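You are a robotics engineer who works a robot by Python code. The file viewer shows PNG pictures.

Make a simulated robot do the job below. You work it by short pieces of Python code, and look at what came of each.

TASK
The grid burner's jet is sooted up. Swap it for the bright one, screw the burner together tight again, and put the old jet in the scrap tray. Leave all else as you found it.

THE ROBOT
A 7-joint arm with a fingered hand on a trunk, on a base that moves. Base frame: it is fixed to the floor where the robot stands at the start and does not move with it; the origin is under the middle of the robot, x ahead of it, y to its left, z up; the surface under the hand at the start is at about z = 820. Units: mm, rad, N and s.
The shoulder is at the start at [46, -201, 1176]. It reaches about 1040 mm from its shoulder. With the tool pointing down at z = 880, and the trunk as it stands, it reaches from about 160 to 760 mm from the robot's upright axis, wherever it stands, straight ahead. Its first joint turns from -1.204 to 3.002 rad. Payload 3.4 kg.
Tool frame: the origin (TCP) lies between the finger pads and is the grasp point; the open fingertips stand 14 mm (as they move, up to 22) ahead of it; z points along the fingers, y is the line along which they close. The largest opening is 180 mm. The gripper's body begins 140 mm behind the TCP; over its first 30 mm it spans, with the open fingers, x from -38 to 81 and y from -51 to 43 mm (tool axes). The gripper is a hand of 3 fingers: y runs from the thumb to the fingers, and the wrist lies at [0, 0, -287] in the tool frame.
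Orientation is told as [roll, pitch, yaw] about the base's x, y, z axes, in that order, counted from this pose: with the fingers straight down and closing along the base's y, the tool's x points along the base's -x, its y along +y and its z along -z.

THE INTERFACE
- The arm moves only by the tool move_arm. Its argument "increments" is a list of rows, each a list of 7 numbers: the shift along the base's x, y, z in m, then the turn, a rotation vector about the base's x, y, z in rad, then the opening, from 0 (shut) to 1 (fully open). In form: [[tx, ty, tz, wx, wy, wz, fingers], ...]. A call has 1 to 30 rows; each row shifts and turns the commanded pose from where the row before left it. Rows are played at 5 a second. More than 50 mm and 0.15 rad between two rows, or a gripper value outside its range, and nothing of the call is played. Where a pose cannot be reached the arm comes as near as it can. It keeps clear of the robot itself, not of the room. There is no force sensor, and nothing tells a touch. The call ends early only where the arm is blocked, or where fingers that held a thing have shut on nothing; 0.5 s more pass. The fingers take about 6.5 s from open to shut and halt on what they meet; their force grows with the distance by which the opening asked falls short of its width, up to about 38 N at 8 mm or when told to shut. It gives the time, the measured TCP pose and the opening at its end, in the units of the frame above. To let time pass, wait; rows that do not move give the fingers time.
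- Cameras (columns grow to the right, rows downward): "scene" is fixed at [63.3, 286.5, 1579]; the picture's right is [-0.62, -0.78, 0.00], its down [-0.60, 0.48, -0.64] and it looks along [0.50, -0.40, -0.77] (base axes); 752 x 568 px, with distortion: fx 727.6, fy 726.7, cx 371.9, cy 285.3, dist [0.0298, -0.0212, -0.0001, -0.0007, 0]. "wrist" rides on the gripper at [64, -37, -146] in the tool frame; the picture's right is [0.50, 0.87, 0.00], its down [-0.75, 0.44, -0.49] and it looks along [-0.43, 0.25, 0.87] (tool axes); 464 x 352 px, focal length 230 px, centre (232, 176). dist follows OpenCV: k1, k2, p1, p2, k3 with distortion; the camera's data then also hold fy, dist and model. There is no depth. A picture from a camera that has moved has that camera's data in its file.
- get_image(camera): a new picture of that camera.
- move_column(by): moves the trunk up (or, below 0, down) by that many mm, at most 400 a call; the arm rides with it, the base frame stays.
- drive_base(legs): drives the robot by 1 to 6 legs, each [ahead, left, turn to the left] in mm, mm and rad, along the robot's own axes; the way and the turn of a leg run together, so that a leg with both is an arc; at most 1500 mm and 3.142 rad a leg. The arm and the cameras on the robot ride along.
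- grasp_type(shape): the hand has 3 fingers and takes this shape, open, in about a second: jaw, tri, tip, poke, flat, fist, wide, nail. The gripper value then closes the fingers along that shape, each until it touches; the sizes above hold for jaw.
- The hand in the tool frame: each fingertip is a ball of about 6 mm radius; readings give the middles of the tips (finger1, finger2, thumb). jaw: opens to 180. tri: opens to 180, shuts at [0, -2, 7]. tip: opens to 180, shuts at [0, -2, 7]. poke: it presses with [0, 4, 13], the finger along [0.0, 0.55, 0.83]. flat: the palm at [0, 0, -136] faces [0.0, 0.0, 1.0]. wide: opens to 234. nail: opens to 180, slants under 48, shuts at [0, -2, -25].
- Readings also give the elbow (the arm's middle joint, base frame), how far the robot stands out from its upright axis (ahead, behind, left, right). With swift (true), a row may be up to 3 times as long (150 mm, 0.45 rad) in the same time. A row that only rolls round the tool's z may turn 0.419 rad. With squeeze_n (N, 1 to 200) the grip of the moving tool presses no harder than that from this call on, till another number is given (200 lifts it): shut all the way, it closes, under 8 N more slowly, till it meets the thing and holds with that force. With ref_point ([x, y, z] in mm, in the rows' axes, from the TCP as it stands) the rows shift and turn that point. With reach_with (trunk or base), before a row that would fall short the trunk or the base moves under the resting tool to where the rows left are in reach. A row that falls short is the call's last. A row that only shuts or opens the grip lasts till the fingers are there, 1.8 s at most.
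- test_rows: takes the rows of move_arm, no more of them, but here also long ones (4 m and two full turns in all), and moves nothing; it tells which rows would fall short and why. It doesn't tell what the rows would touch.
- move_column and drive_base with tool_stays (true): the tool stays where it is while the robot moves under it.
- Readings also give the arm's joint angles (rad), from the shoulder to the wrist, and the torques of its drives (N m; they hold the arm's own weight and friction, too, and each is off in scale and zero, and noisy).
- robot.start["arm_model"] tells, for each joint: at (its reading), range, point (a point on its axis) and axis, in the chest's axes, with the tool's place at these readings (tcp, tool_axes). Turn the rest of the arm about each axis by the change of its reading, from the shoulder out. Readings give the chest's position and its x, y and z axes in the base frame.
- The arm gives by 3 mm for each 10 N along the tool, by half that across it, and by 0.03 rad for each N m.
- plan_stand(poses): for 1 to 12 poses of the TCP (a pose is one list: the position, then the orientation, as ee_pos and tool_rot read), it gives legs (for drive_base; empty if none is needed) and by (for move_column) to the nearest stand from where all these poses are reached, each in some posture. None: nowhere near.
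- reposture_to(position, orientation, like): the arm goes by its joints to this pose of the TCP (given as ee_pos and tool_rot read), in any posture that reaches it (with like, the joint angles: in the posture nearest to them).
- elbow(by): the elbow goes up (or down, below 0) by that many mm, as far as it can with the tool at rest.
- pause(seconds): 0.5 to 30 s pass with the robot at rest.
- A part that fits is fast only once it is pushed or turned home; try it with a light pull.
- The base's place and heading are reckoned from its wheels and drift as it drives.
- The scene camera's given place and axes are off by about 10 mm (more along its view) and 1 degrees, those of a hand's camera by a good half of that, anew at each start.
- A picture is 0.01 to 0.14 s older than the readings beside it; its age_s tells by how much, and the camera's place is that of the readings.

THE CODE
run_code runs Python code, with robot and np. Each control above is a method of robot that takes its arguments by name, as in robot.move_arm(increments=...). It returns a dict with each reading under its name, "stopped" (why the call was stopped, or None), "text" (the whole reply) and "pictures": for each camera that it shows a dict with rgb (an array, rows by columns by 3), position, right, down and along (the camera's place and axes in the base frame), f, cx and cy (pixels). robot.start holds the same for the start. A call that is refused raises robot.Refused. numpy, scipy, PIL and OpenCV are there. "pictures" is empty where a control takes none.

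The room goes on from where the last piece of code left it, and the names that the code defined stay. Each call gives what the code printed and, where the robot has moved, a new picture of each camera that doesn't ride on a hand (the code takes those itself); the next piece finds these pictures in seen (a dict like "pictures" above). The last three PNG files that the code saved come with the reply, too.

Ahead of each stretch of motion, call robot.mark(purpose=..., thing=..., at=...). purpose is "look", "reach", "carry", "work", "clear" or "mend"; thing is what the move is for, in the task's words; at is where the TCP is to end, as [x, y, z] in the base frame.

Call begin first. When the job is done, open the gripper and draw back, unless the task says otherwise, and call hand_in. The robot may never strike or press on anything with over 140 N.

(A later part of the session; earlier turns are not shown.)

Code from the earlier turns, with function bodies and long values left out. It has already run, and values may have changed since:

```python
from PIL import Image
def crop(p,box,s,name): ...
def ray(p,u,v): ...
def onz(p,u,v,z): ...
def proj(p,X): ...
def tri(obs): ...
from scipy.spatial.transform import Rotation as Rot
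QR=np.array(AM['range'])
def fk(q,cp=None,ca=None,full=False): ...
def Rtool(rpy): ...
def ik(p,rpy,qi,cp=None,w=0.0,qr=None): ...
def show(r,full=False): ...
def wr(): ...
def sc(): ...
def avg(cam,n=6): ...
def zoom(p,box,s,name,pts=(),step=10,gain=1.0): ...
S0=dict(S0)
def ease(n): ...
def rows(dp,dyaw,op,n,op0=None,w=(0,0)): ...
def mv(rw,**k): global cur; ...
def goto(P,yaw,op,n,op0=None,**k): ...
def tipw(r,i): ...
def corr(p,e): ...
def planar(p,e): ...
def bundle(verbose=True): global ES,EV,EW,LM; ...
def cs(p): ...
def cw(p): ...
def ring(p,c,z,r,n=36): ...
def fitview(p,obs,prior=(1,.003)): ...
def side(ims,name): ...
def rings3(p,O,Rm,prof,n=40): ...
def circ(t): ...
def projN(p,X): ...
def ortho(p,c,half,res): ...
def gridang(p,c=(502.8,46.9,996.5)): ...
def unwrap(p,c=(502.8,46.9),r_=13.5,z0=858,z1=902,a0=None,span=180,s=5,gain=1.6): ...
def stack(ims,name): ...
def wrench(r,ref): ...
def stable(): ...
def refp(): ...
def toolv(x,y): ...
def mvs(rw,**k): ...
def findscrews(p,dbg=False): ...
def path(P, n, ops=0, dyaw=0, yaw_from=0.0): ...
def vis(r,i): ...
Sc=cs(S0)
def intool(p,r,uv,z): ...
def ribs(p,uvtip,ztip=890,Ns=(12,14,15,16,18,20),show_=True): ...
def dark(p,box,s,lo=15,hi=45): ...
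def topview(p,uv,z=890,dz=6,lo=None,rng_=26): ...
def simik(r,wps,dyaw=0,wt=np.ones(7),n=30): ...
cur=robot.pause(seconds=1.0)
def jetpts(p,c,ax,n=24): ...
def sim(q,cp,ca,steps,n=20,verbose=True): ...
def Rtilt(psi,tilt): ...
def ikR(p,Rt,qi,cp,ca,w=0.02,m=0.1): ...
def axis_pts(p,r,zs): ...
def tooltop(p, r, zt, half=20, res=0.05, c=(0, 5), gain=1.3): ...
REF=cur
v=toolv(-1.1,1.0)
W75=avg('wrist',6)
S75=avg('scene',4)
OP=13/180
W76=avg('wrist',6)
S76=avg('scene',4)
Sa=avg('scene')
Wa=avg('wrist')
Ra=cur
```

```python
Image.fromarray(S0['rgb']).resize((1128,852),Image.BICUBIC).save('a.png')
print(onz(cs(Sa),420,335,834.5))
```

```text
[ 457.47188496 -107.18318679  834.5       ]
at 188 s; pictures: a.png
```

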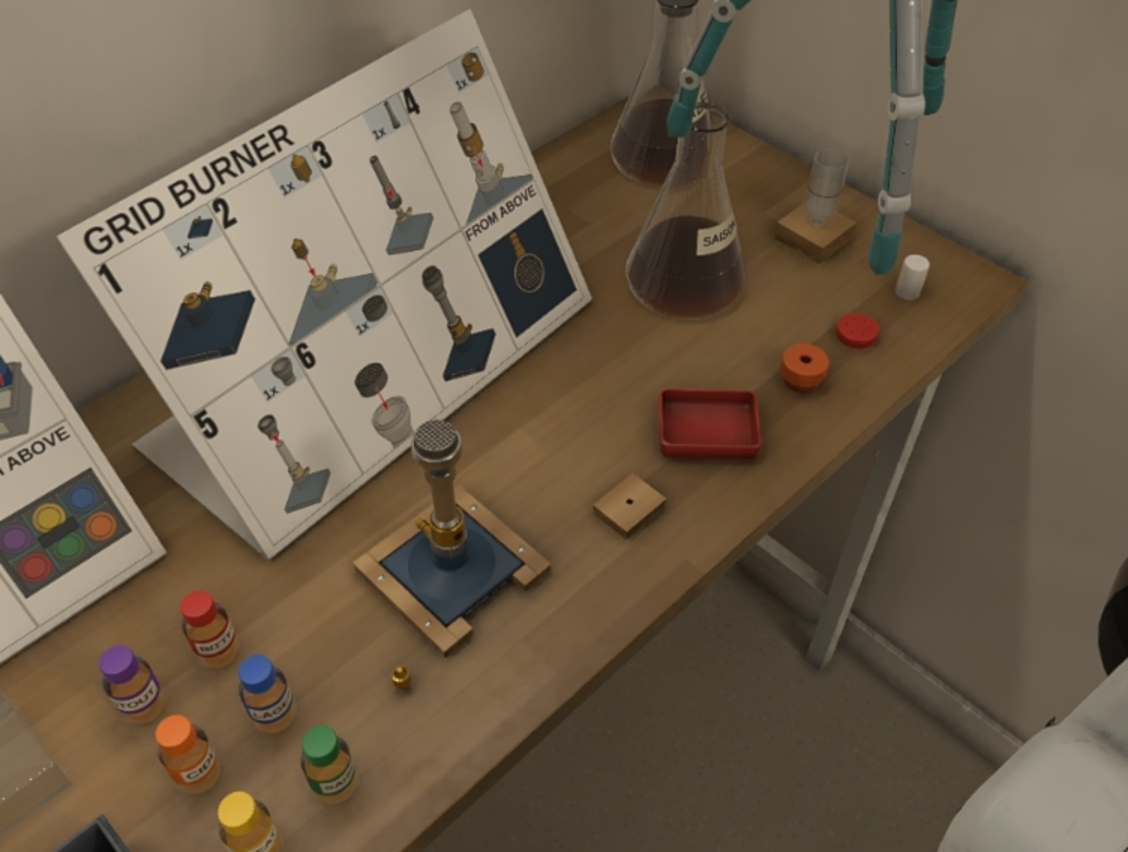

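```python
robot.mark(purpose='carry',thing='bright jet',at=[503,47,895])
mv(rows([0,0,10],0,OP*180,5),squeeze_n=3)
Wb=avg('wrist');Sb=avg('scene')
side([tooltop(Wa,Ra,7,half=22,res=0.08,c=(0,6)),tooltop(Wb,cur,7,half=22,res=0.08,c=(0,6))],'c.png')
side([zoom(Sa,(120,380,260,500),4,None,step=20),zoom(Sb,(120,380,260,500),4,None,step=20)],'a.png')
```

```text
t 188.9 stop None pos [512.6, 191.1, 846.5] rot [-0.001, 0.002, -0.945] open 12.2
  q [-0.983, 2.4, 0.754, 1.792, -1.279, 1.066, -2.224] tq [19.98, 2.94, 7.62, -1.46, 0.76, 0.05, -0.2]
  tips [[10.9, 7.4, 9.1], [-12.1, 7.4, 6.6], [-0.5, -11.0, 8.0]]
at 189 s; pictures: scene, c.png, a.png
```

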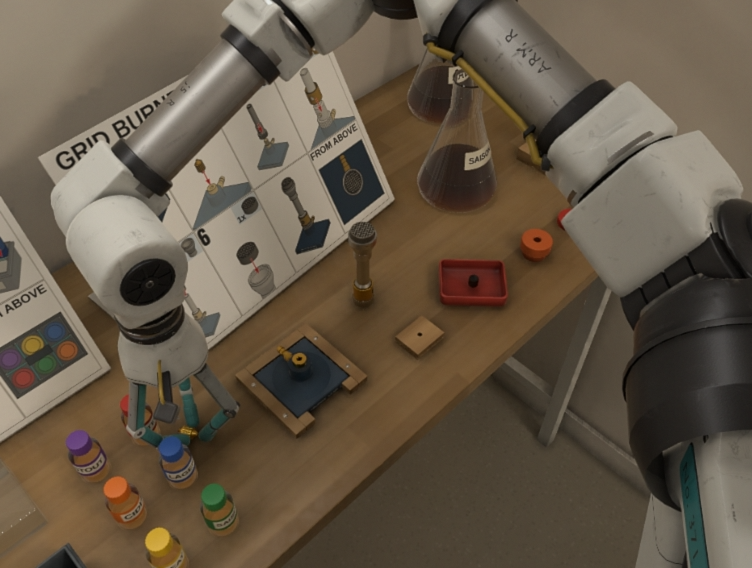

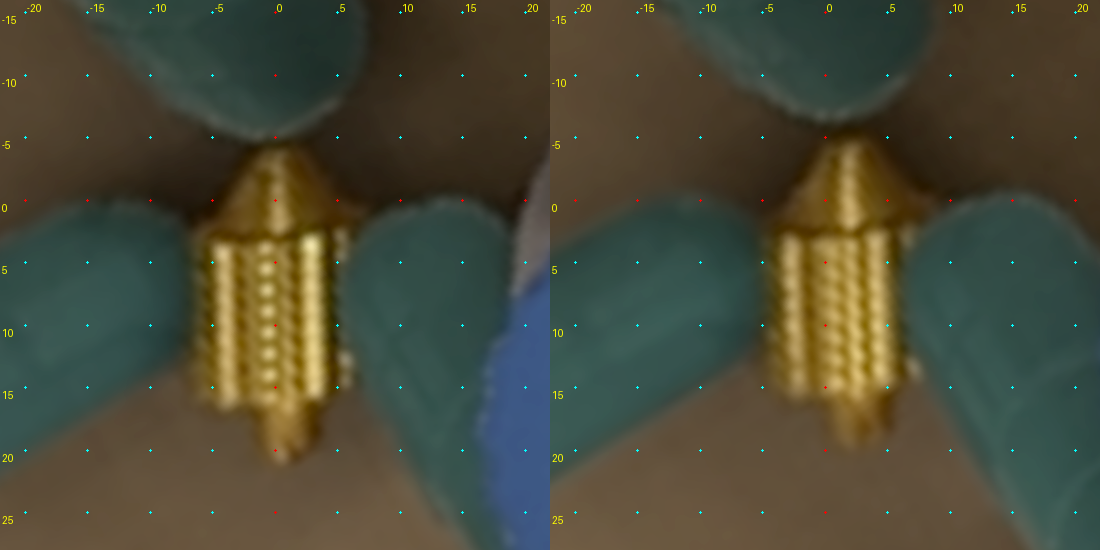

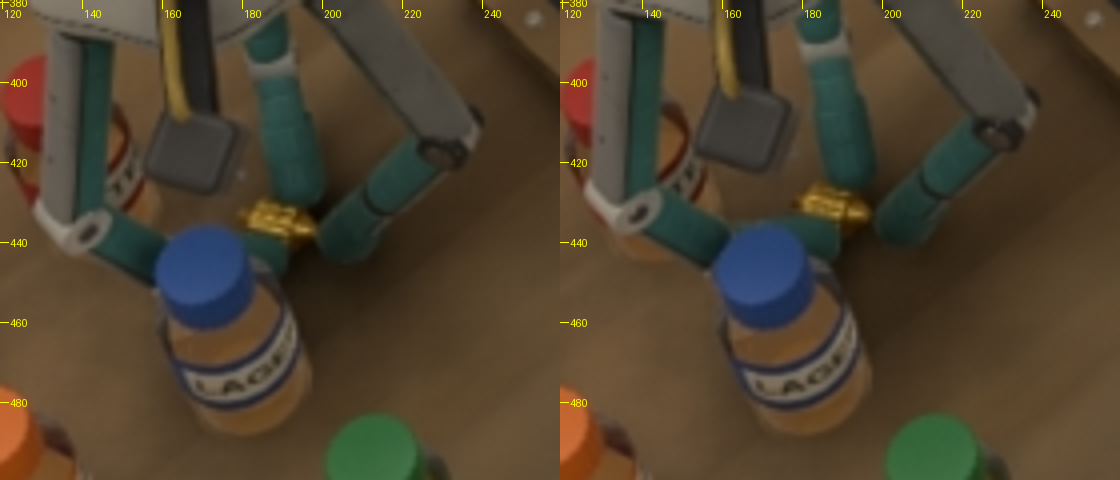

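```python
side([zoom(Wa,(205,130,275,200),8,None),zoom(Wb,(205,130,275,200),8,None)],'c.png')
print(cur['text'])
```

```text
time: 188.9
ee_pos: [512.6, 191.1, 846.5]
tool_rot: [-0.001, 0.002, -0.945]
opening: 12.2
shape: tri
fingertips: [[10.9, 7.4, 9.1], [-12.1, 7.4, 6.6], [-0.5, -11.0, 8.0]]
joint angles: [-0.983, 2.4, 0.754, 1.792, -1.279, 1.066, -2.224]
joint torques: [19.98, 2.94, 7.62, -1.46, 0.76, 0.05, -0.2]
elbow: [534.9, -126.4, 1302.1]
joints allow a turn about the tool's z of: [5.236, -0.698]
trunk travel left (down, up): [-284.0, 258.0]
robot x, y, heading: [2.6, 0.3, 0.72]
stands out: [618.0, 285.0, 261.0, 537.0]
chest position: [26.2, 15.4, 1179.6]
chest axes: [[0.7478, 0.6579, -0.0891], [-0.6602, 0.7511, 0.0043], [0.0697, 0.0556, 0.996]]
at 189 s; pictures: c.png
```

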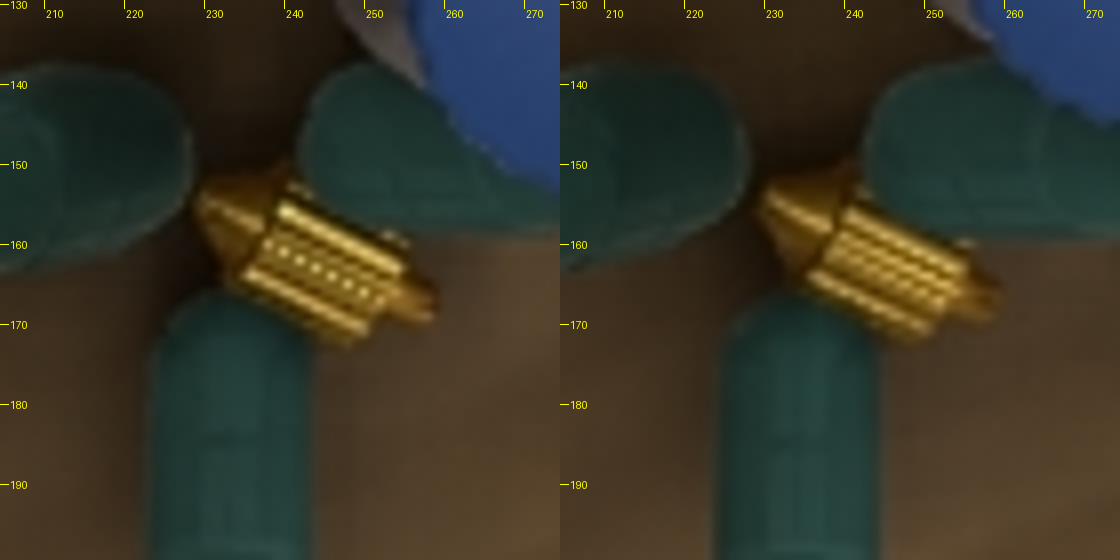

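```python
q=np.array(cur['joint angles']);cp=np.array(cur['chest position']);ca=np.array(cur['chest axes']).T
def simpath(q,cp,ca,poses,n=20,verbose=True):
    out=[]
    for P,Rt in poses:
        p,R=fk(q,cp,ca)
        q=sim(q,cp,ca,[(np.array(P)-p,Rot.from_matrix(Rt@R.T).as_rotvec())],n,verbose);out.append(q)
    return out
R_=Rtool(cur['tool_rot'])
for psi in (45,55,65):
  for mode in ('ride',):
    print(psi,mode)
    qa=simpath(q,cp,ca,[([512,191,915],R_)])[-1]
    cp2=cp+[0,0,200]
    y0=-0.945;y1=np.radians(psi)+np.pi/2-2*np.pi
    ps=[([512+(500-512)*s,191+(42-191)*s,1115+(1000-1115)*s],Rtool([0,0,y0+(y1-y0)*s])) for s in (0.33,0.66,1)]
    ps+=[([500,42,1000-100*t/90],Rtilt(psi,t)) for t in (30,60,75,90)]
    simpath(qa,cp2,ca,ps)
```

```text
45 ride
[512. 191. 915.] z [-0.  0. -1.] y [ 0.81  0.59 -0.  ] [-0.88  2.37  0.79  1.79 -1.2   1.18 -2.27] elbow [ 525. -144. 1326.] wrist [ 512.  190. 1202.]
[ 508.  142. 1077.] z [-0.  0. -1.] y [ 0.94 -0.35 -0.  ] [-0.8   2.31  0.61  1.91 -1.25  1.06 -1.29] elbow [ 520. -175. 1530.] wrist [ 508.  142. 1364.]
[ 504.   93. 1039.] z [-0.  0. -1.] y [ 0.23 -0.97 -0.  ] [-0.73  2.26  0.42  2.   -1.31  0.93 -0.31] elbow [ 514. -200. 1532.] wrist [ 504.   92. 1326.]
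[ 500.   42. 1000.] z [-0.  0. -1.] y [-0.71 -0.71 -0.  ] [-0.68  2.24  0.21  2.06 -1.39  0.79  0.69] elbow [ 509. -218. 1532.] wrist [ 500.   42. 1287.]
[500.  48. 971.] z [ 0.35  0.37 -0.86] y [-0.61 -0.6  -0.51] [-0.7   1.87  0.22  2.43 -2.52  0.83  1.42] elbow [ 490. -325. 1441.] wrist [ 399.  -58. 1218.]
[494.  48. 940.] z [ 0.6   0.63 -0.49] y [-0.36 -0.33 -0.87] [-1.57  1.83  0.51  2.51 -3.82  1.22  2.05] elbow [ 494. -325. 1340.] wrist [ 321. -133. 1080.]
[498.  43. 917.] z [ 0.68  0.69 -0.26] y [-0.19 -0.18 -0.97] [-1.94  2.02  0.58  2.32 -4.19  1.58  2.22] elbow [ 507. -273. 1273.] wrist [ 302. -154.  991.]
[499.  42. 900.] z [0.71 0.71 0.  ] y [-0.  0. -1.] [-2.19  2.2   0.66  2.05 -4.39  1.85  2.31] elbow [ 493. -234. 1202.] wrist [ 296. -161.  900.]
55 ride
[512. 191. 915.] z [-0.  0. -1.] y [ 0.81  0.59 -0.  ] [-0.88  2.37  0.79  1.79 -1.2   1.18 -2.27] elbow [ 525. -144. 1326.] wrist [ 512.  190. 1202.]
[ 508.  142. 1077.] z [-0.  0. -1.] y [ 0.96 -0.3  -0.  ] [-0.81  2.3   0.62  1.91 -1.25  1.06 -1.34] elbow [ 520. -176. 1528.] wrist [ 508.  142. 1364.]
[ 504.   93. 1039.] z [-0.  0. -1.] y [ 0.34 -0.94 -0.  ] [-0.74  2.25  0.43  2.   -1.32  0.94 -0.43] elbow [ 515. -202. 1528.] wrist [ 504.   92. 1326.]
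[ 500.   42. 1000.] z [-0.  0. -1.] y [-0.57 -0.82 -0.  ] [-0.69  2.21  0.24  2.06 -1.4   0.82  0.52] elbow [ 511. -224. 1525.] wrist [ 500.   42. 1287.]
[497.  48. 969.] z [ 0.28  0.42 -0.86] y [-0.5  -0.71 -0.51] [-0.47  1.78  0.    2.37 -2.39  0.7   1.04] elbow [ 469. -358. 1428.] wrist [ 416.  -73. 1217.]
[494.  48. 939.] z [ 0.48  0.72 -0.49] y [-0.29 -0.4  -0.87] [-0.33  1.56 -0.63  2.47 -3.88  0.79  1.89] elbow [ 434. -400. 1347.] wrist [ 356. -160. 1081.]
[498.  42. 917.] z [ 0.55  0.79 -0.26] y [-0.15 -0.21 -0.97] [-0.43  1.34 -0.71  2.29 -4.48  0.88  2.14] elbow [ 388. -420. 1272.] wrist [ 340. -186.  992.]
[498.  43. 900.] z [ 0.57  0.82 -0.  ] y [-0. -0. -1.] [-0.39  1.1  -0.8   2.   -4.97  1.01  2.42] elbow [ 335. -416. 1194.] wrist [ 334. -193.  900.]
65 ride
[512. 191. 915.] z [-0.  0. -1.] y [ 0.81  0.59 -0.  ] [-0.88  2.37  0.79  1.79 -1.2   1.18 -2.27] elbow [ 525. -144. 1326.] wrist [ 512.  190. 1202.]
[ 508.  142. 1077.] z [-0.  0. -1.] y [ 0.97 -0.24 -0.  ] [-0.81  2.3   0.62  1.91 -1.26  1.07 -1.4 ] elbow [ 521. -176. 1527.] wrist [ 508.  142. 1364.]
[ 504.   93. 1039.] z [-0.  0. -1.] y [ 0.44 -0.9  -0.  ] [-0.75  2.24  0.45  2.   -1.33  0.96 -0.54] elbow [ 516. -204. 1525.] wrist [ 504.   92. 1326.]
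[ 500.   42. 1000.] z [-0.  0. -1.] y [-0.42 -0.91 -0.  ] [-0.7   2.19  0.27  2.06 -1.42  0.85  0.35] elbow [ 512. -230. 1519.] wrist [ 500.   42. 1287.]
[495.  47. 968.] z [ 0.2   0.46 -0.86] y [-0.36 -0.79 -0.5 ] [-0.3   1.79 -0.21  2.3  -2.22  0.53  0.69] elbow [ 461. -366. 1437.] wrist [ 437.  -85. 1216.]
[491.  51. 941.] z [ 0.34  0.81 -0.49] y [-0.21 -0.44 -0.87] [ 0.16  1.63 -1.13  2.42 -4.1   0.59  2.05] elbow [ 434. -401. 1373.] wrist [ 394. -180. 1081.]
[497.  42. 918.] z [ 0.4   0.88 -0.26] y [-0.11 -0.23 -0.97] [ 0.05  1.46 -1.25  2.22 -4.68  0.87  2.37] elbow [ 424. -400. 1304.] wrist [ 382. -210.  992.]
[498.  42. 900.] z [0.42 0.91 0.  ] y [-0.  0. -1.] [ 0.01  1.25 -1.3   1.93 -5.02  1.12  2.58] elbow [ 401. -389. 1226.] wrist [ 378. -219.  900.]
at 189 s; pictures: none, as the robot has not moved
```

```python
from scipy.spatial.transform import Slerp
def limpath(q,cp,ca,poses,n=6,verbose=True,m=0.08):
    out=[]
    p0,R0_=fk(q,cp,ca)
    for P,Rt in poses:
        sl=Slerp([0,1],Rot.from_matrix([R0_,Rt]))
        for s in np.linspace(0,1,n+1)[1:]:
            q,e=ikR(p0+(np.array(P)-p0)*s,sl(s).as_matrix(),q,cp,ca,m=m)
        p0,R0_=np.array(P,float),Rt
        p,R,pts,axs=fk(q,cp,ca,True);out.append(q)
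        if verbose:print(p.round(),'z',R[:,2].round(2),q.round(2),'e',round(e,3),'sh',pts[1].round(),'elb',pts[3].round(),'wr',pts[5].round(),'ax6',axs[5].round(2))
    return out
for psi in (45,55,65):
    print(psi)
    qa=limpath(q,cp,ca,[([512,191,915],R_)])[-1]
    cp2=cp+[0,0,200]
    y0=-0.945;y1=np.radians(psi)+np.pi/2-2*np.pi
    ps=[([512+(500-512)*s,191+(42-191)*s,1115+(950-1115)*s],Rtool([0,0,y0+(y1-y0)*s])) for s in (0.5,1)]
    ps+=[([500,42,950-60*t/90],Rtilt(psi,t)) for t in (30,45,60,75,90)]
    limpath(qa,cp2,ca,ps)
```

```text
45
[512. 191. 915.] z [-0.  0. -1.] [-0.88  2.37  0.79  1.79 -1.2   1.18 -2.27] e 0.0 sh [ 169. -121. 1178.] elb [ 525. -144. 1326.] wr [ 513.  191. 1202.] ax6 [-1.    0.07  0.  ]
[ 506.  117. 1033.] z [ 0.  0. -1.] [-0.82  2.3   0.51  1.95 -1.31  0.95 -0.77] e 0.0 sh [ 169. -121. 1378.] elb [ 523. -178. 1521.] wr [ 506.  116. 1320.] ax6 [-1.    0.06  0.  ]
[500.  42. 950.] z [ 0.  0. -1.] [-0.84  2.27  0.25  2.01 -1.47  0.71  0.75] e 0.0 sh [ 169. -121. 1378.] elb [ 526. -192. 1505.] wr [ 500.   42. 1237.] ax6 [-1.    0.03  0.  ]
[500.  42. 930.] z [ 0.35  0.35 -0.87] [-0.99  1.86  0.41  2.38 -2.63  0.85  1.45] e 0.0 sh [ 169. -121. 1378.] elb [ 500. -316. 1410.] wr [ 398.  -60. 1179.] ax6 [-0.69 -0.53 -0.5 ]
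[500.  42. 920.] z [ 0.5   0.5  -0.71] [-0.69  0.96  0.23  2.39 -2.78  0.81  0.67] e 0.0 sh [ 169. -121. 1378.] elb [ 282. -445. 1203.] wr [ 356. -102. 1123.] ax6 [-0.86  0.25 -0.44]
[500.  42. 910.] z [ 0.61  0.61 -0.5 ] [-0.78  0.57  0.28  2.25 -2.78  0.38  0.26] e 0.0 sh [ 169. -121. 1378.] elb [ 141. -430. 1149.] wr [ 324. -134. 1054.] ax6 [-0.77  0.59 -0.22]
[500.  42. 900.] z [ 0.68  0.68 -0.26] [-0.78  0.47  0.2   2.04 -2.78 -0.1   0.13] e 0.0 sh [ 169. -121. 1378.] elb [ 110. -413. 1134.] wr [ 304. -154.  974.] ax6 [-0.72  0.68 -0.12]
[500.  42. 890.] z [ 0.71  0.71 -0.  ] [-0.67  0.45  0.08  1.76 -2.78 -0.55  0.08] e 0.0 sh [ 169. -121. 1378.] elb [ 121. -390. 1106.] wr [ 297. -161.  890.] ax6 [-0.7   0.7  -0.08]
55
[512. 191. 915.] z [-0.  0. -1.] [-0.88  2.37  0.79  1.79 -1.2   1.18 -2.27] e 0.0 sh [ 169. -121. 1178.] elb [ 525. -144. 1326.] wr [ 513.  191. 1202.] ax6 [-1.    0.07  0.  ]
[ 506.  117. 1033.] z [ 0.  0. -1.] [-0.83  2.29  0.52  1.95 -1.32  0.95 -0.85] e 0.0 sh [ 169. -121. 1378.] elb [ 524. -180. 1518.] wr [ 506.  116. 1320.] ax6 [-1.    0.06  0.  ]
[500.  42. 950.] z [ 0.  0. -1.] [-0.85  2.24  0.28  2.01 -1.49  0.73  0.58] e 0.0 sh [ 169. -121. 1378.] elb [ 527. -199. 1499.] wr [ 500.   42. 1237.] ax6 [-1.    0.03  0.  ]
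[500.  42. 930.] z [ 0.29  0.41 -0.87] [-0.84  1.72  0.29  2.32 -2.49  0.71  1.05] e 0.0 sh [ 169. -121. 1378.] elb [ 473. -357. 1395.] wr [ 418.  -76. 1179.] ax6 [-0.84 -0.33 -0.43]
[500.  42. 920.] z [ 0.41  0.58 -0.71] [-0.85  1.26  0.28  2.34 -2.78  0.59  0.83] e 0.0 sh [ 169. -121. 1378.] elb [ 361. -444. 1289.] wr [ 384. -124. 1123.] ax6 [-0.85 -0.04 -0.52]
[500.  42. 910.] z [ 0.5   0.71 -0.5 ] [-0.85  0.87  0.26  2.2  -2.78  0.23  0.43] e 0.0 sh [ 169. -121. 1378.] elb [ 233. -462. 1210.] wr [ 357. -162. 1054.] ax6 [-0.86  0.35 -0.36]
[500.  42. 900.] z [ 0.55  0.79 -0.26] [-0.79  0.73  0.16  1.98 -2.78 -0.21  0.26] e 0.0 sh [ 169. -121. 1378.] elb [ 190. -446. 1172.] wr [ 341. -185.  974.] ax6 [-0.83  0.5  -0.25]
[500.  42. 890.] z [ 0.57  0.82 -0.  ] [-0.65  0.66  0.01  1.71 -2.78 -0.64  0.19] e 0.0 sh [ 169. -121. 1378.] elb [ 189. -417. 1132.] wr [ 335. -193.  890.] ax6 [-0.8   0.56 -0.19]
65
[512. 191. 915.] z [-0.  0. -1.] [-0.88  2.37  0.79  1.79 -1.2   1.18 -2.27] e 0.0 sh [ 169. -121. 1178.] elb [ 525. -144. 1326.] wr [ 513.  191. 1202.] ax6 [-1.    0.07  0.  ]
[ 506.  117. 1033.] z [ 0.  0. -1.] [-0.83  2.28  0.53  1.95 -1.33  0.96 -0.94] e 0.0 sh [ 169. -121. 1378.] elb [ 524. -181. 1516.] wr [ 506.  116. 1320.] ax6 [-1.    0.06  0.  ]
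[500.  42. 950.] z [ 0.  0. -1.] [-0.86  2.22  0.31  2.01 -1.5   0.76  0.41] e 0.0 sh [ 169. -121. 1378.] elb [ 528. -205. 1493.] wr [ 500.   42. 1237.] ax6 [-1.    0.03  0.  ]
[500.  42. 930.] z [ 0.21  0.45 -0.87] [-0.58  1.72  0.02  2.25 -2.33  0.55  0.72] e 0.0 sh [ 169. -121. 1378.] elb [ 466. -366. 1404.] wr [ 439.  -88. 1179.] ax6 [-0.92 -0.2  -0.33]
[500.  42. 920.] z [ 0.3   0.64 -0.71] [ 1.83  1.69 -2.47  2.27 -2.78  0.37  0.87] e 0.001 sh [ 169. -121. 1378.] elb [ 407. -423. 1349.] wr [ 414. -142. 1123.] ax6 [-0.81 -0.22 -0.54]
[507.  26. 937.] z [ 0.29  0.77 -0.56] [ 1.82  1.85 -2.49  2.17 -2.78  0.03  0.73] e 1.439 sh [ 169. -121. 1378.] elb [ 356. -456. 1340.] wr [ 423. -197. 1098.] ax6 [-0.85 -0.06 -0.53]
[500.  42. 900.] z [ 0.41  0.88 -0.26] [ 1.1   1.31 -2.45  1.78 -1.63 -1.11 -0.34] e 0.0 sh [ 169. -121. 1378.] elb [ 477. -337. 1294.] wr [ 383. -210.  974.] ax6 [-0.82  0.48  0.32]
[500.  42. 890.] z [ 0.42  0.91 -0.  ] [ 0.88  1.1  -2.37  1.5  -1.63 -1.51 -0.25] e 0.0 sh [ 169. -121. 1378.] elb [ 481. -289. 1225.] wr [ 379. -218.  890.] ax6 [-0.88  0.41  0.25]
at 189 s; pictures: none, as the robot has not moved
```

```python
mv(rows([0,0,70],0,OP*180,8))
cur=robot.move_column(by=200,tool_stays=True);show(cur,True)
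Wc=avg('wrist')
side([zoom(Wb,(205,130,275,200),8,None),zoom(Wc,(205,130,275,200),8,None)],'c.png')
```

```text
t 191.3 stop None pos [511.3, 193.0, 916.1] rot [-0.001, 0.0, -0.945] open 12.1
  q [-0.86, 2.381, 0.782, 1.799, -1.19, 1.182, -2.26] tq [18.54, 4.69, 7.99, -2.56, 0.85, 0.04, -0.19]
  tips [[10.9, 5.2, 7.2], [-11.0, 6.0, 6.2], [-0.5, -11.0, 8.0]]
t 194.0 stop None pos [512.7, 191.0, 916.4] rot [-0.002, 0.002, -0.947] open 12.2
  q [-1.154, 2.524, 0.621, 1.669, -1.223, 0.876, -2.285] tq [21.44, 2.64, 6.26, -1.66, 0.71, -0.1, -0.25]
  tips [[10.9, 7.1, 8.5], [-11.0, 6.0, 6.2], [-0.5, -11.0, 8.0]]
time: 194.0
ee_pos: [512.7, 191.0, 916.4]
tool_rot: [-0.002, 0.002, -0.947]
opening: 12.2
shape: tri
fingertips: [[10.9, 7.1, 8.5], [-11.0, 6.0, 6.2], [-0.5, -11.0, 8.0]]
joint angles: [-1.154, 2.524, 0.621, 1.669, -1.223, 0.876, -2.285]
joint torques: [21.44, 2.64, 6.26, -1.66, 0.71, -0.1, -0.25]
elbow: [516.7, -89.9, 1426.2]
out of reach, approached as far as the arm can: row 1
trunk travel left (down, up): [-427.0, 115.0]
robot x, y, heading: [2.6, 0.3, 0.72]
stands out: [618.0, 285.0, 261.0, 501.0]
chest position: [8.1, 0.0, 1319.7]
chest axes: [[0.751, 0.6602, -0.0114], [-0.6602, 0.7511, 0.004], [0.0112, 0.0045, 0.9999]]
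at 194 s; pictures: scene, c.png
```

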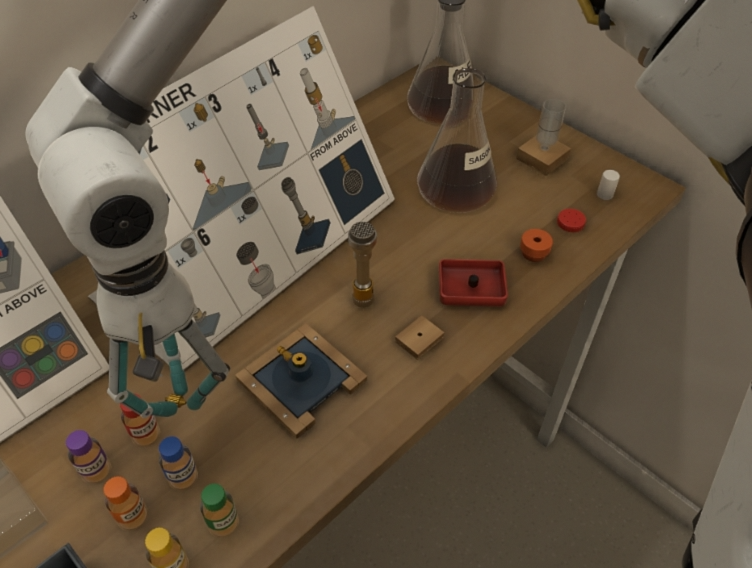

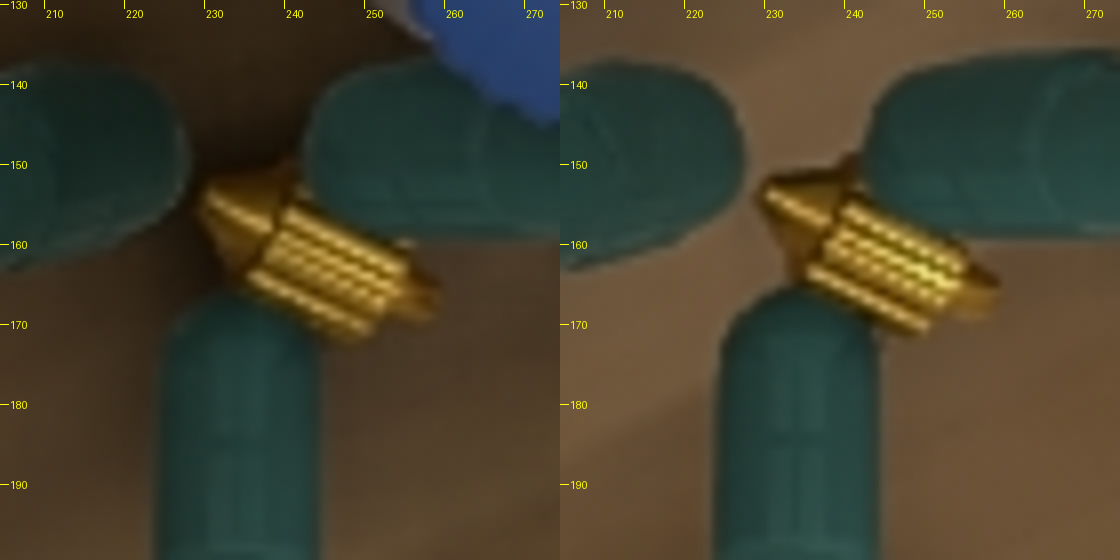

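```python
def posrows(poses,op,start=None):
    p0=np.array(cur['ee_pos']) if start is None else start[0];Ra_=Rtool(cur['tool_rot']) if start is None else start[1];out=[]
    ops=op if np.ndim(op) else [op]*len(poses)
    for (P,Rt),o in zip(poses,ops):
        out.append([*map(float,(np.array(P)-p0)/1000),*map(float,Rot.from_matrix(Rt@Ra_.T).as_rotvec()),float(o)]);p0=np.array(P,float);Ra_=Rt
    return out
q=np.array(cur['joint angles']);cp=np.array(cur['chest position']);ca=np.array(cur['chest axes']).T
for psi in (40,45,50,55,60):
    print('psi',psi)
    y0=-0.945;y1=np.radians(psi)+np.pi/2-2*np.pi
    ps=[([512+(500-512)*s,191+(42-191)*s,916+(930-916)*s],Rtool([0,0,y0+(y1-y0)*s])) for s in (0.5,1)]
    ps+=[([500,42,930-40*t/90],Rtilt(psi,t)) for t in (15,30,45,60,75,90)]
    limpath(q,cp,ca,ps)
    print(robot.test_rows(increments=posrows(ps,OP))['text'])
```

```text
ax6 [-0.59 -0.63 -0.5 ]
[500.  42. 910.] z [ 0.54  0.45 -0.71] [-0.62  1.12  0.17  2.48 -2.78  1.02  0.93] e 0.0 sh [ 151. -136. 1320.] elb [ 329. -444. 1171.] wr [ 344.  -89. 1113.] ax6 [-0.82  0.1  -0.57]
[500.  42. 903.] z [ 0.66  0.56 -0.5 ] [-0.77  0.46  0.35  2.39 -2.78  0.62  0.24] e 0.0 sh [ 151. -136. 1320.] elb [ 106. -415. 1057.] wr [ 309. -118. 1047.] ax6 [-0.72  0.67 -0.2 ]
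[500.  42. 897.] z [ 0.74  0.62 -0.26] [-0.82  0.34  0.29  2.21 -2.78  0.12  0.09] e 0.0 sh [ 151. -136. 1320.] elb [  58. -402. 1055.] wr [ 287. -136.  971.] ax6 [-0.66  0.75 -0.09]
[500.  42. 890.] z [ 0.77  0.64 -0.  ] [-0.77  0.34  0.18  1.97 -2.78 -0.35  0.03] e 0.0 sh [ 151. -136. 1320.] elb [  64. -389. 1041.] wr [ 280. -143.  890.] ax6 [-0.64  0.77 -0.03]
would fall short: row 5, 6, 7, 8 (row 5: joint 1, 4, 5 at its end (1 is at the shoulder); short by 2.0 mm and 0.07 rad; another posture of the arm reaches the last pose; with reach_with the robot looks for a place from which the rows are in reach)
fingertips at the last pose, as now bent (base frame): [[512.0, 39.0, 883.0], [497.0, 55.0, 884.0], [504.0, 47.0, 902.0]]
psi 45
[506. 117. 923.] z [-0.  0. -1.] [-0.96  2.48  0.34  1.85 -1.18  0.71 -0.86] e 0.0 sh [ 151. -136. 1320.] elb [ 506. -127. 1471.] wr [ 506.  116. 1210.] ax6 [-0.99  0.15  0.  ]
[500.  42. 930.] z [-0.  0. -1.] [-0.77  2.49  0.03  2.   -1.11  0.54  0.51] e 0.0 sh [ 151. -136. 1320.] elb [ 483. -155. 1515.] wr [ 500.   42. 1217.] ax6 [-0.96  0.27  0.  ]
[500.  42. 923.] z [ 0.18  0.18 -0.97] [-0.73  2.4   0.08  2.18 -1.87  0.45  1.23] e 0.0 sh [ 151. -136. 1320.] elb [ 483. -187. 1509.] wr [ 447.  -11. 1201.] ax6 [-0.88 -0.4  -0.24]
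[500.  42. 917.] z [ 0.35  0.35 -0.87] [-0.78  2.02  0.22  2.38 -2.49  0.77  1.52] e 0.0 sh [ 151. -136. 1320.] elb [ 487. -299. 1419.] wr [ 399.  -60. 1165.] ax6 [-0.65 -0.57 -0.5 ]
[500.  42. 910.] z [ 0.5   0.5  -0.71] [-0.73  1.31  0.22  2.46 -2.78  0.89  1.04] e 0.0 sh [ 151. -136. 1320.] elb [ 367. -443. 1229.] wr [ 356. -102. 1113.] ax6 [-0.79 -0.07 -0.61]
[500.  42. 903.] z [ 0.61  0.61 -0.5 ] [-0.83  0.66  0.34  2.37 -2.78  0.54  0.38] e 0.0 sh [ 151. -136. 1320.] elb [ 161. -452. 1098.] wr [ 324. -134. 1047.] ax6 [-0.79  0.52 -0.32]
[500.  42. 897.] z [ 0.68  0.68 -0.26] [-0.85  0.49  0.28  2.19 -2.78  0.07  0.18] e 0.0 sh [ 151. -136. 1320.] elb [ 101. -433. 1078.] wr [ 304. -154.  971.] ax6 [-0.73  0.66 -0.18]
[500.  42. 890.] z [ 0.71  0.71 -0.  ] [-0.78  0.45  0.17  1.95 -2.78 -0.38  0.11] e 0.0 sh [ 151. -136. 1320.] elb [  99. -413. 1056.] wr [ 297. -161.  890.] ax6 [-0.7   0.7  -0.11]
every row is in reach
fingertips at the last pose, as now bent (base frame): [[512.0, 40.0, 883.0], [496.0, 55.0, 884.0], [504.0, 47.0, 902.0]]
psi 50
[506. 117. 923.] z [-0.  0. -1.] [-0.96  2.48  0.34  1.85 -1.18  0.71 -0.9 ] e 0.0 sh [ 151. -136. 1320.] elb [ 506. -128. 1471.] wr [ 506.  116. 1210.] ax6 [-0.99  0.15  0.  ]
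[500.  42. 930.] z [-0.  0. -1.] [-0.77  2.49  0.03  2.   -1.11  0.54  0.42] e 0.0 sh [ 151. -136. 1320.] elb [ 483. -155. 1515.] wr [ 500.   42. 1217.] ax6 [-0.96  0.27  0.  ]
[500.  42. 923.] z [ 0.17  0.2  -0.97] [-0.72  2.41  0.05  2.17 -1.84  0.4   1.1 ] e 0.0 sh [ 151. -136. 1320.] elb [ 482. -188. 1512.] wr [ 452.  -15. 1201.] ax6 [-0.9  -0.36 -0.23]
[500.  42. 917.] z [ 0.32  0.38 -0.87] [-0.72  1.98  0.16  2.36 -2.45  0.7   1.36] e 0.0 sh [ 151. -136. 1320.] elb [ 479. -315. 1416.] wr [ 408.  -68. 1165.] ax6 [-0.71 -0.51 -0.49]
[501.  40. 912.] z [ 0.44  0.54 -0.71] [ 1.92  1.67 -2.49  2.43 -2.78  0.74  1.14] e 0.163 sh [ 151. -136. 1320.] elb [ 398. -431. 1290.] wr [ 374. -115. 1117.] ax6 [-0.74 -0.23 -0.63]
[508.  20. 930.] z [ 0.48  0.68 -0.56] [ 1.91  2.01 -2.49  2.37 -2.78  0.38  0.82] e 1.538 sh [ 151. -136. 1320.] elb [ 290. -489. 1248.] wr [ 371. -176. 1090.] ax6 [-0.81  0.09 -0.58]
[510.   2. 951.] z [ 0.51  0.77 -0.39] [ 1.89  2.18 -2.49  2.3  -2.78  0.08  0.67] e 2.875 sh [ 151. -136. 1320.] elb [ 227. -505. 1234.] wr [ 365. -219. 1063.] ax6 [-0.8   0.25 -0.54]
[513. -13. 976.] z [ 0.52  0.82 -0.24] [ 1.88  2.26 -2.49  2.24 -2.78 -0.17  0.59] e 4.379 sh [ 151. -136. 1320.] elb [ 194. -509. 1228.] wr [ 363. -249. 1044.] ax6 [-0.78  0.34 -0.53]
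every row is in reach
fingertips at the last pose, as now bent (base frame): [[512.0, 41.0, 883.0], [495.0, 55.0, 884.0], [503.0, 48.0, 902.0]]
psi 55
[506. 117. 923.] z [-0.  0. -1.] [-0.96  2.47  0.35  1.85 -1.18  0.72 -0.94] e 0.0 sh [ 151. -136. 1320.] elb [ 506. -129. 1470.] wr [ 506.  116. 1210.] ax6 [-0.99  0.15  0.  ]
[500.  42. 930.] z [-0.  0. -1.] [-0.77  2.49  0.03  2.   -1.11  0.54  0.33] e 0.0 sh [ 151. -136. 1320.] elb [ 483. -155. 1515.] wr [ 500.   42. 1217.] ax6 [-0.96  0.27  0.  ]
[500.  42. 923.] z [ 0.15  0.21 -0.97] [-0.71  2.42  0.01  2.16 -1.78  0.35  0.95] e 0.0 sh [ 151. -136. 1320.] elb [ 480. -186. 1515.] wr [ 457.  -19. 1201.] ax6 [-0.93 -0.31 -0.21]
[500.  42. 917.] z [ 0.29  0.41 -0.87] [-0.66  1.95  0.09  2.33 -2.4   0.61  1.2 ] e 0.0 sh [ 151. -136. 1320.] elb [ 472. -327. 1416.] wr [ 418.  -76. 1165.] ax6 [-0.76 -0.45 -0.47]
[500.  42. 910.] z [ 0.41  0.58 -0.71] [ 1.52  1.66 -2.11  2.4  -2.78  0.63  1.1 ] e 0.004 sh [ 151. -136. 1320.] elb [ 400. -430. 1304.] wr [ 384. -124. 1113.] ax6 [-0.74 -0.25 -0.63]
[506.  26. 924.] z [ 0.43  0.72 -0.54] [ 1.89  1.96 -2.49  2.33 -2.78  0.3   0.8 ] e 1.18 sh [ 151. -136. 1320.] elb [ 303. -485. 1257.] wr [ 381. -180. 1080.] ax6 [-0.81  0.05 -0.58]
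[509.   8. 946.] z [ 0.45  0.81 -0.38] [ 1.86  2.11 -2.49  2.26 -2.78 -0.01  0.67] e 2.569 sh [ 151. -136. 1320.] elb [ 250. -502. 1246.] wr [ 379. -223. 1055.] ax6 [-0.81  0.2  -0.55]
[511.  -7. 972.] z [ 0.46  0.86 -0.23] [ 1.85  2.19 -2.49  2.19 -2.78 -0.25  0.6 ] e 4.131 sh [ 151. -136. 1320.] elb [ 220. -507. 1240.] wr [ 378. -253. 1038.] ax6 [-0.79  0.28 -0.54]
would fall short: row 6, 7, 8 (row 6: joint 3, 5 at its end (1 is at the shoulder); short by 6.0 mm and 0.192 rad; another posture of the arm reaches the last pose; with reach_with the robot looks for a place from which the rows are in reach)
fingertips at the last pose, as now bent (base frame): [[512.0, 43.0, 883.0], [494.0, 54.0, 884.0], [503.0, 48.0, 902.0]]
psi 60
[506. 117. 923.] z [-0.  0. -1.] [-0.96  2.47  0.35  1.85 -1.19  0.72 -0.98] e 0.0 sh [ 151. -136. 1320.] elb [ 507. -130. 1469.] wr [ 506.  116. 1210.] ax6 [-0.99  0.15  0.  ]
[500.  42. 930.] z [-0.  0. -1.] [-0.77  2.49  0.03  2.   -1.11  0.54  0.25] e 0.0 sh [ 151. -136. 1320.] elb [ 483. -155. 1515.] wr [ 500.   42. 1217.] ax6 [-0.96  0.27  0.  ]
[500.  42. 923.] z [ 0.13  0.22 -0.97] [-0.7   2.43 -0.03  2.14 -1.71  0.29  0.79] e 0.0 sh [ 151. -136. 1320.] elb [ 478. -183. 1519.] wr [ 463.  -22. 1201.] ax6 [-0.95 -0.24 -0.18]
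[500.  42. 917.] z [ 0.25  0.43 -0.87] [-0.6   1.95  0.02  2.29 -2.33  0.53  1.03] e 0.0 sh [ 151. -136. 1320.] elb [ 468. -334. 1418.] wr [ 428.  -82. 1165.] ax6 [-0.82 -0.39 -0.43]
[500.  42. 910.] z [ 0.35  0.61 -0.71] [ 0.58  1.66 -1.2   2.37 -2.78  0.5   1.09] e 0.002 sh [ 151. -136. 1320.] elb [ 411. -421. 1331.] wr [ 399. -134. 1113.] ax6 [-0.71 -0.31 -0.63]
[504.  31. 918.] z [ 0.39  0.75 -0.53] [ 1.86  1.92 -2.49  2.29 -2.78  0.21  0.77] e 0.829 sh [ 151. -136. 1320.] elb [ 317. -480. 1265.] wr [ 392. -185. 1071.] ax6 [-0.82  0.02 -0.58]
[507.  14. 941.] z [ 0.4   0.84 -0.37] [ 1.83  2.04 -2.49  2.2  -2.78 -0.09  0.67] e 2.274 sh [ 151. -136. 1320.] elb [ 274. -496. 1256.] wr [ 394. -228. 1048.] ax6 [-0.82  0.14 -0.56]
[509.  -2. 967.] z [ 0.4   0.89 -0.23] [ 1.83  2.11 -2.49  2.14 -2.78 -0.32  0.61] e 3.896 sh [ 151. -136. 1320.] elb [ 247. -504. 1251.] wr [ 395. -258. 1032.] ax6 [-0.81  0.22 -0.55]
would fall short: row 6, 7, 8 (row 6: joint 5 at its end (1 is at the shoulder); short by 7.0 mm and 0.244 rad; another posture of the arm reaches the last pose; with reach_with the robot looks for a place from which the rows are in reach)
fingertips at the last pose, as now bent (base frame): [[512.0, 44.0, 883.0], [493.0, 54.0, 884.0], [502.0, 48.0, 902.0]]
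at 194 s; pictures: scene
```

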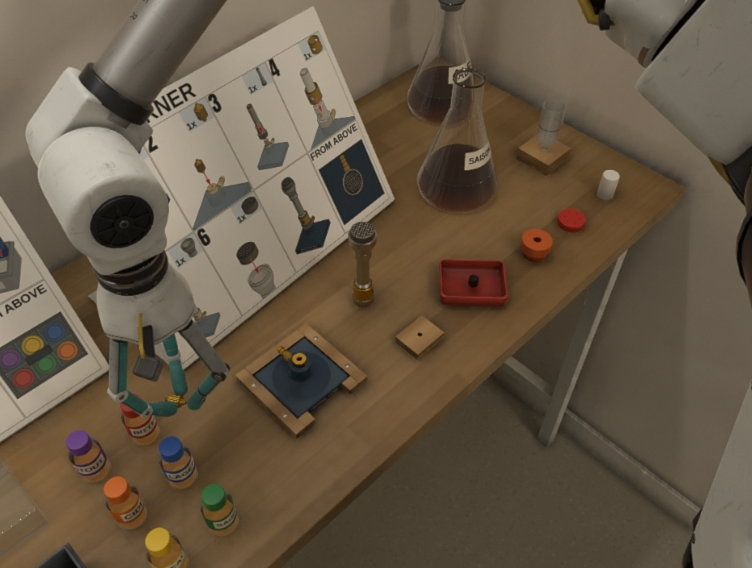

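```python
PSI=47
y0=cur['tool_rot'][2];y1=np.radians(PSI)+np.pi/2-2*np.pi
def trap(n,k=3):
    w=np.ones(n)
    for i in range(k): w[i]=w[-1-i]=(i+1)/(k+1)
    return np.cumsum(w)/w.sum()
p0=np.array(cur['ee_pos']);p1=np.array([496,40,930.])
ps=[(p0+(p1-p0)*s+[0,0,6*np.sin(np.pi*s)],Rtool([0,0,y0+(y1-y0)*s])) for s in trap(24)]
rw=posrows(ps,OP);print(np.abs(np.array(rw)).max(0))
mv(rw)
Wd=avg('wrist')
side([zoom(Wc,(205,130,275,200),8,None),zoom(Wd,(205,130,275,200),8,None)],'c.png')
p0=np.array(cur['ee_pos']);p1=np.array([498,42,906.])
for psi in (43,45,47,49,51):
    ps=[(p0+(p1-p0)*s,Rtilt(PSI+(psi-PSI)*min(1,4*s),90*s)) for s in trap(24)]
    print(psi,robot.test_rows(increments=posrows(ps,OP))['text'][:250])
print(cur['elbow'])
```

```text
[0.00079524 0.00719048 0.00150454 0.00050398 0.00278331 0.14024211
 0.07222222]
t 199.3 stop None pos [495.8, 40.0, 930.8] rot [-0.003, -0.005, 2.39] open 12.1
  q [-0.796, 2.354, 0.171, 2.014, -1.295, 0.681, 0.616] tq [15.8, 7.59, 5.19, -1.02, 0.54, 0.06, -0.21]
  tips [[11.1, 6.7, 6.4], [-12.1, 6.5, 8.4], [-0.5, -11.0, 8.0]]
43 every row is in reach
fingertips at the last pose, as now bent (base frame): [[509.0, 39.0, 898.0], [495.0, 56.0, 899.0], [502.0, 47.0, 917.0]]
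45 every row is in reach
fingertips at the last pose, as now bent (base frame): [[510.0, 39.0, 898.0], [494.0, 56.0, 899.0], [502.0, 47.0, 917.0]]
47 every row is in reach
fingertips at the last pose, as now bent (base frame): [[510.0, 40.0, 898.0], [494.0, 56.0, 899.0], [502.0, 47.0, 917.0]]
49 every row is in reach
fingertips at the last pose, as now bent (base frame): [[510.0, 40.0, 898.0], [493.0, 56.0, 899.0], [501.0, 47.0, 917.0]]
51 every row is in reach
fingertips at the last pose, as now bent (base frame): [[510.0, 41.0, 898.0], [493.0, 56.0, 899.0], [501.0, 48.0, 917.0]]
[493.1, -190.8, 1491.3]
at 199 s; pictures: scene, c.png
```

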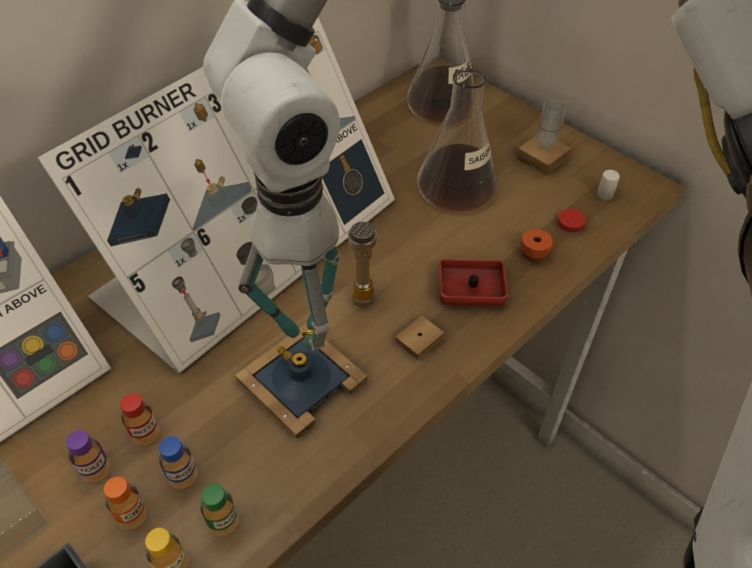

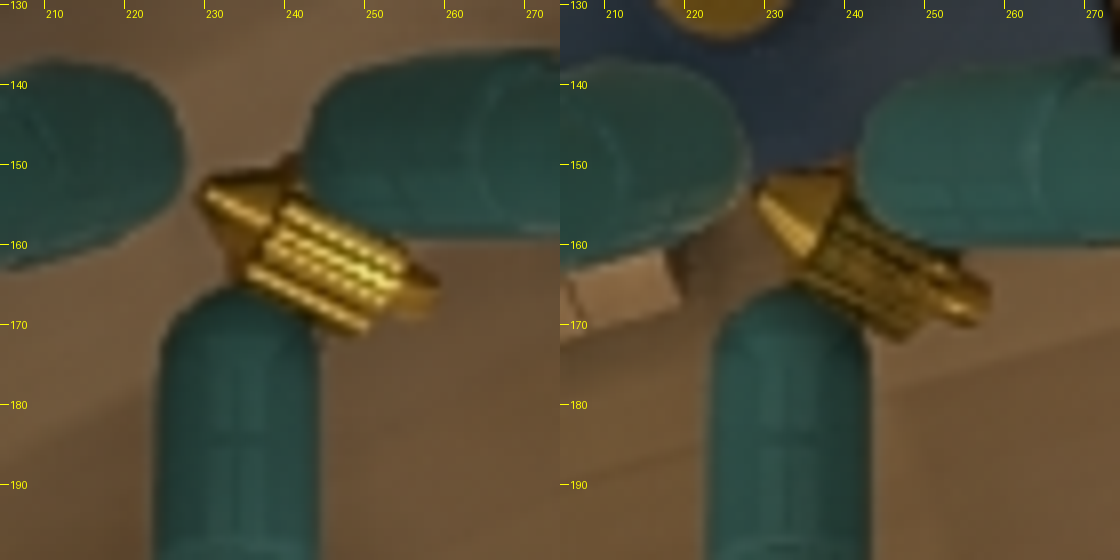

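```python
p0=np.array(cur['ee_pos']);p1=np.array([497,41,914.])
ps=[(p0+(p1-p0)*s,Rtilt(PSI,65*s)) for s in trap(20)]
rw=posrows(ps,OP);t=robot.test_rows(increments=rw)['text'];print(t)
if 'every row' in t:
    mv(rw);print(cur['text'])
    We=avg('wrist');Se=avg('scene')
    side([zoom(Wd,(205,130,275,200),8,None),zoom(We,(205,130,275,200),8,None)],'c.png')
    zoom(We,(0,0,464,352),2,'b.png',step=50)
    zoom(Se,(250,290,370,400),8,'a.png')
```

```text
every row is in reach
fingertips at the last pose, as now bent (base frame): [[507.0, 36.0, 904.0], [491.0, 53.0, 905.0], [504.0, 50.0, 921.0]]
t 205.4 stop None pos [496.0, 41.3, 912.8] rot [-1.132, 0.001, 2.387] open 12.9
  q [-0.874, 0.661, 0.339, 2.361, -2.845, 0.407, 0.417] tq [-2.56, 6.61, 4.14, 7.4, 0.6, -0.74, -0.26]
  tips [[10.9, 6.6, 7.7], [-11.4, 6.0, 7.0], [-0.1, -12.7, 7.1]]
time: 205.4
ee_pos: [496.0, 41.3, 912.8]
tool_rot: [-1.132, 0.001, 2.387]
opening: 12.9
shape: tri
fingertips: [[10.9, 6.6, 7.7], [-11.4, 6.0, 7.0], [-0.1, -12.7, 7.1]]
joint angles: [-0.874, 0.661, 0.339, 2.361, -2.845, 0.407, 0.417]
joint torques: [-2.56, 6.61, 4.14, 7.4, 0.6, -0.74, -0.26]
elbow: [153.6, -460.6, 1112.0]
joints allow a turn about the tool's z of: [4.014, -3.316]
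trunk travel left (down, up): [-427.0, 115.0]
robot x, y, heading: [2.6, 0.3, 0.72]
stands out: [422.0, 286.0, 261.0, 532.0]
chest position: [5.1, -3.3, 1320.9]
chest axes: [[0.751, 0.6602, -0.008], [-0.6602, 0.7511, 0.0049], [0.0092, 0.0016, 1.0]]
at 206 s; pictures: scene, c.png, b.png, a.png
```

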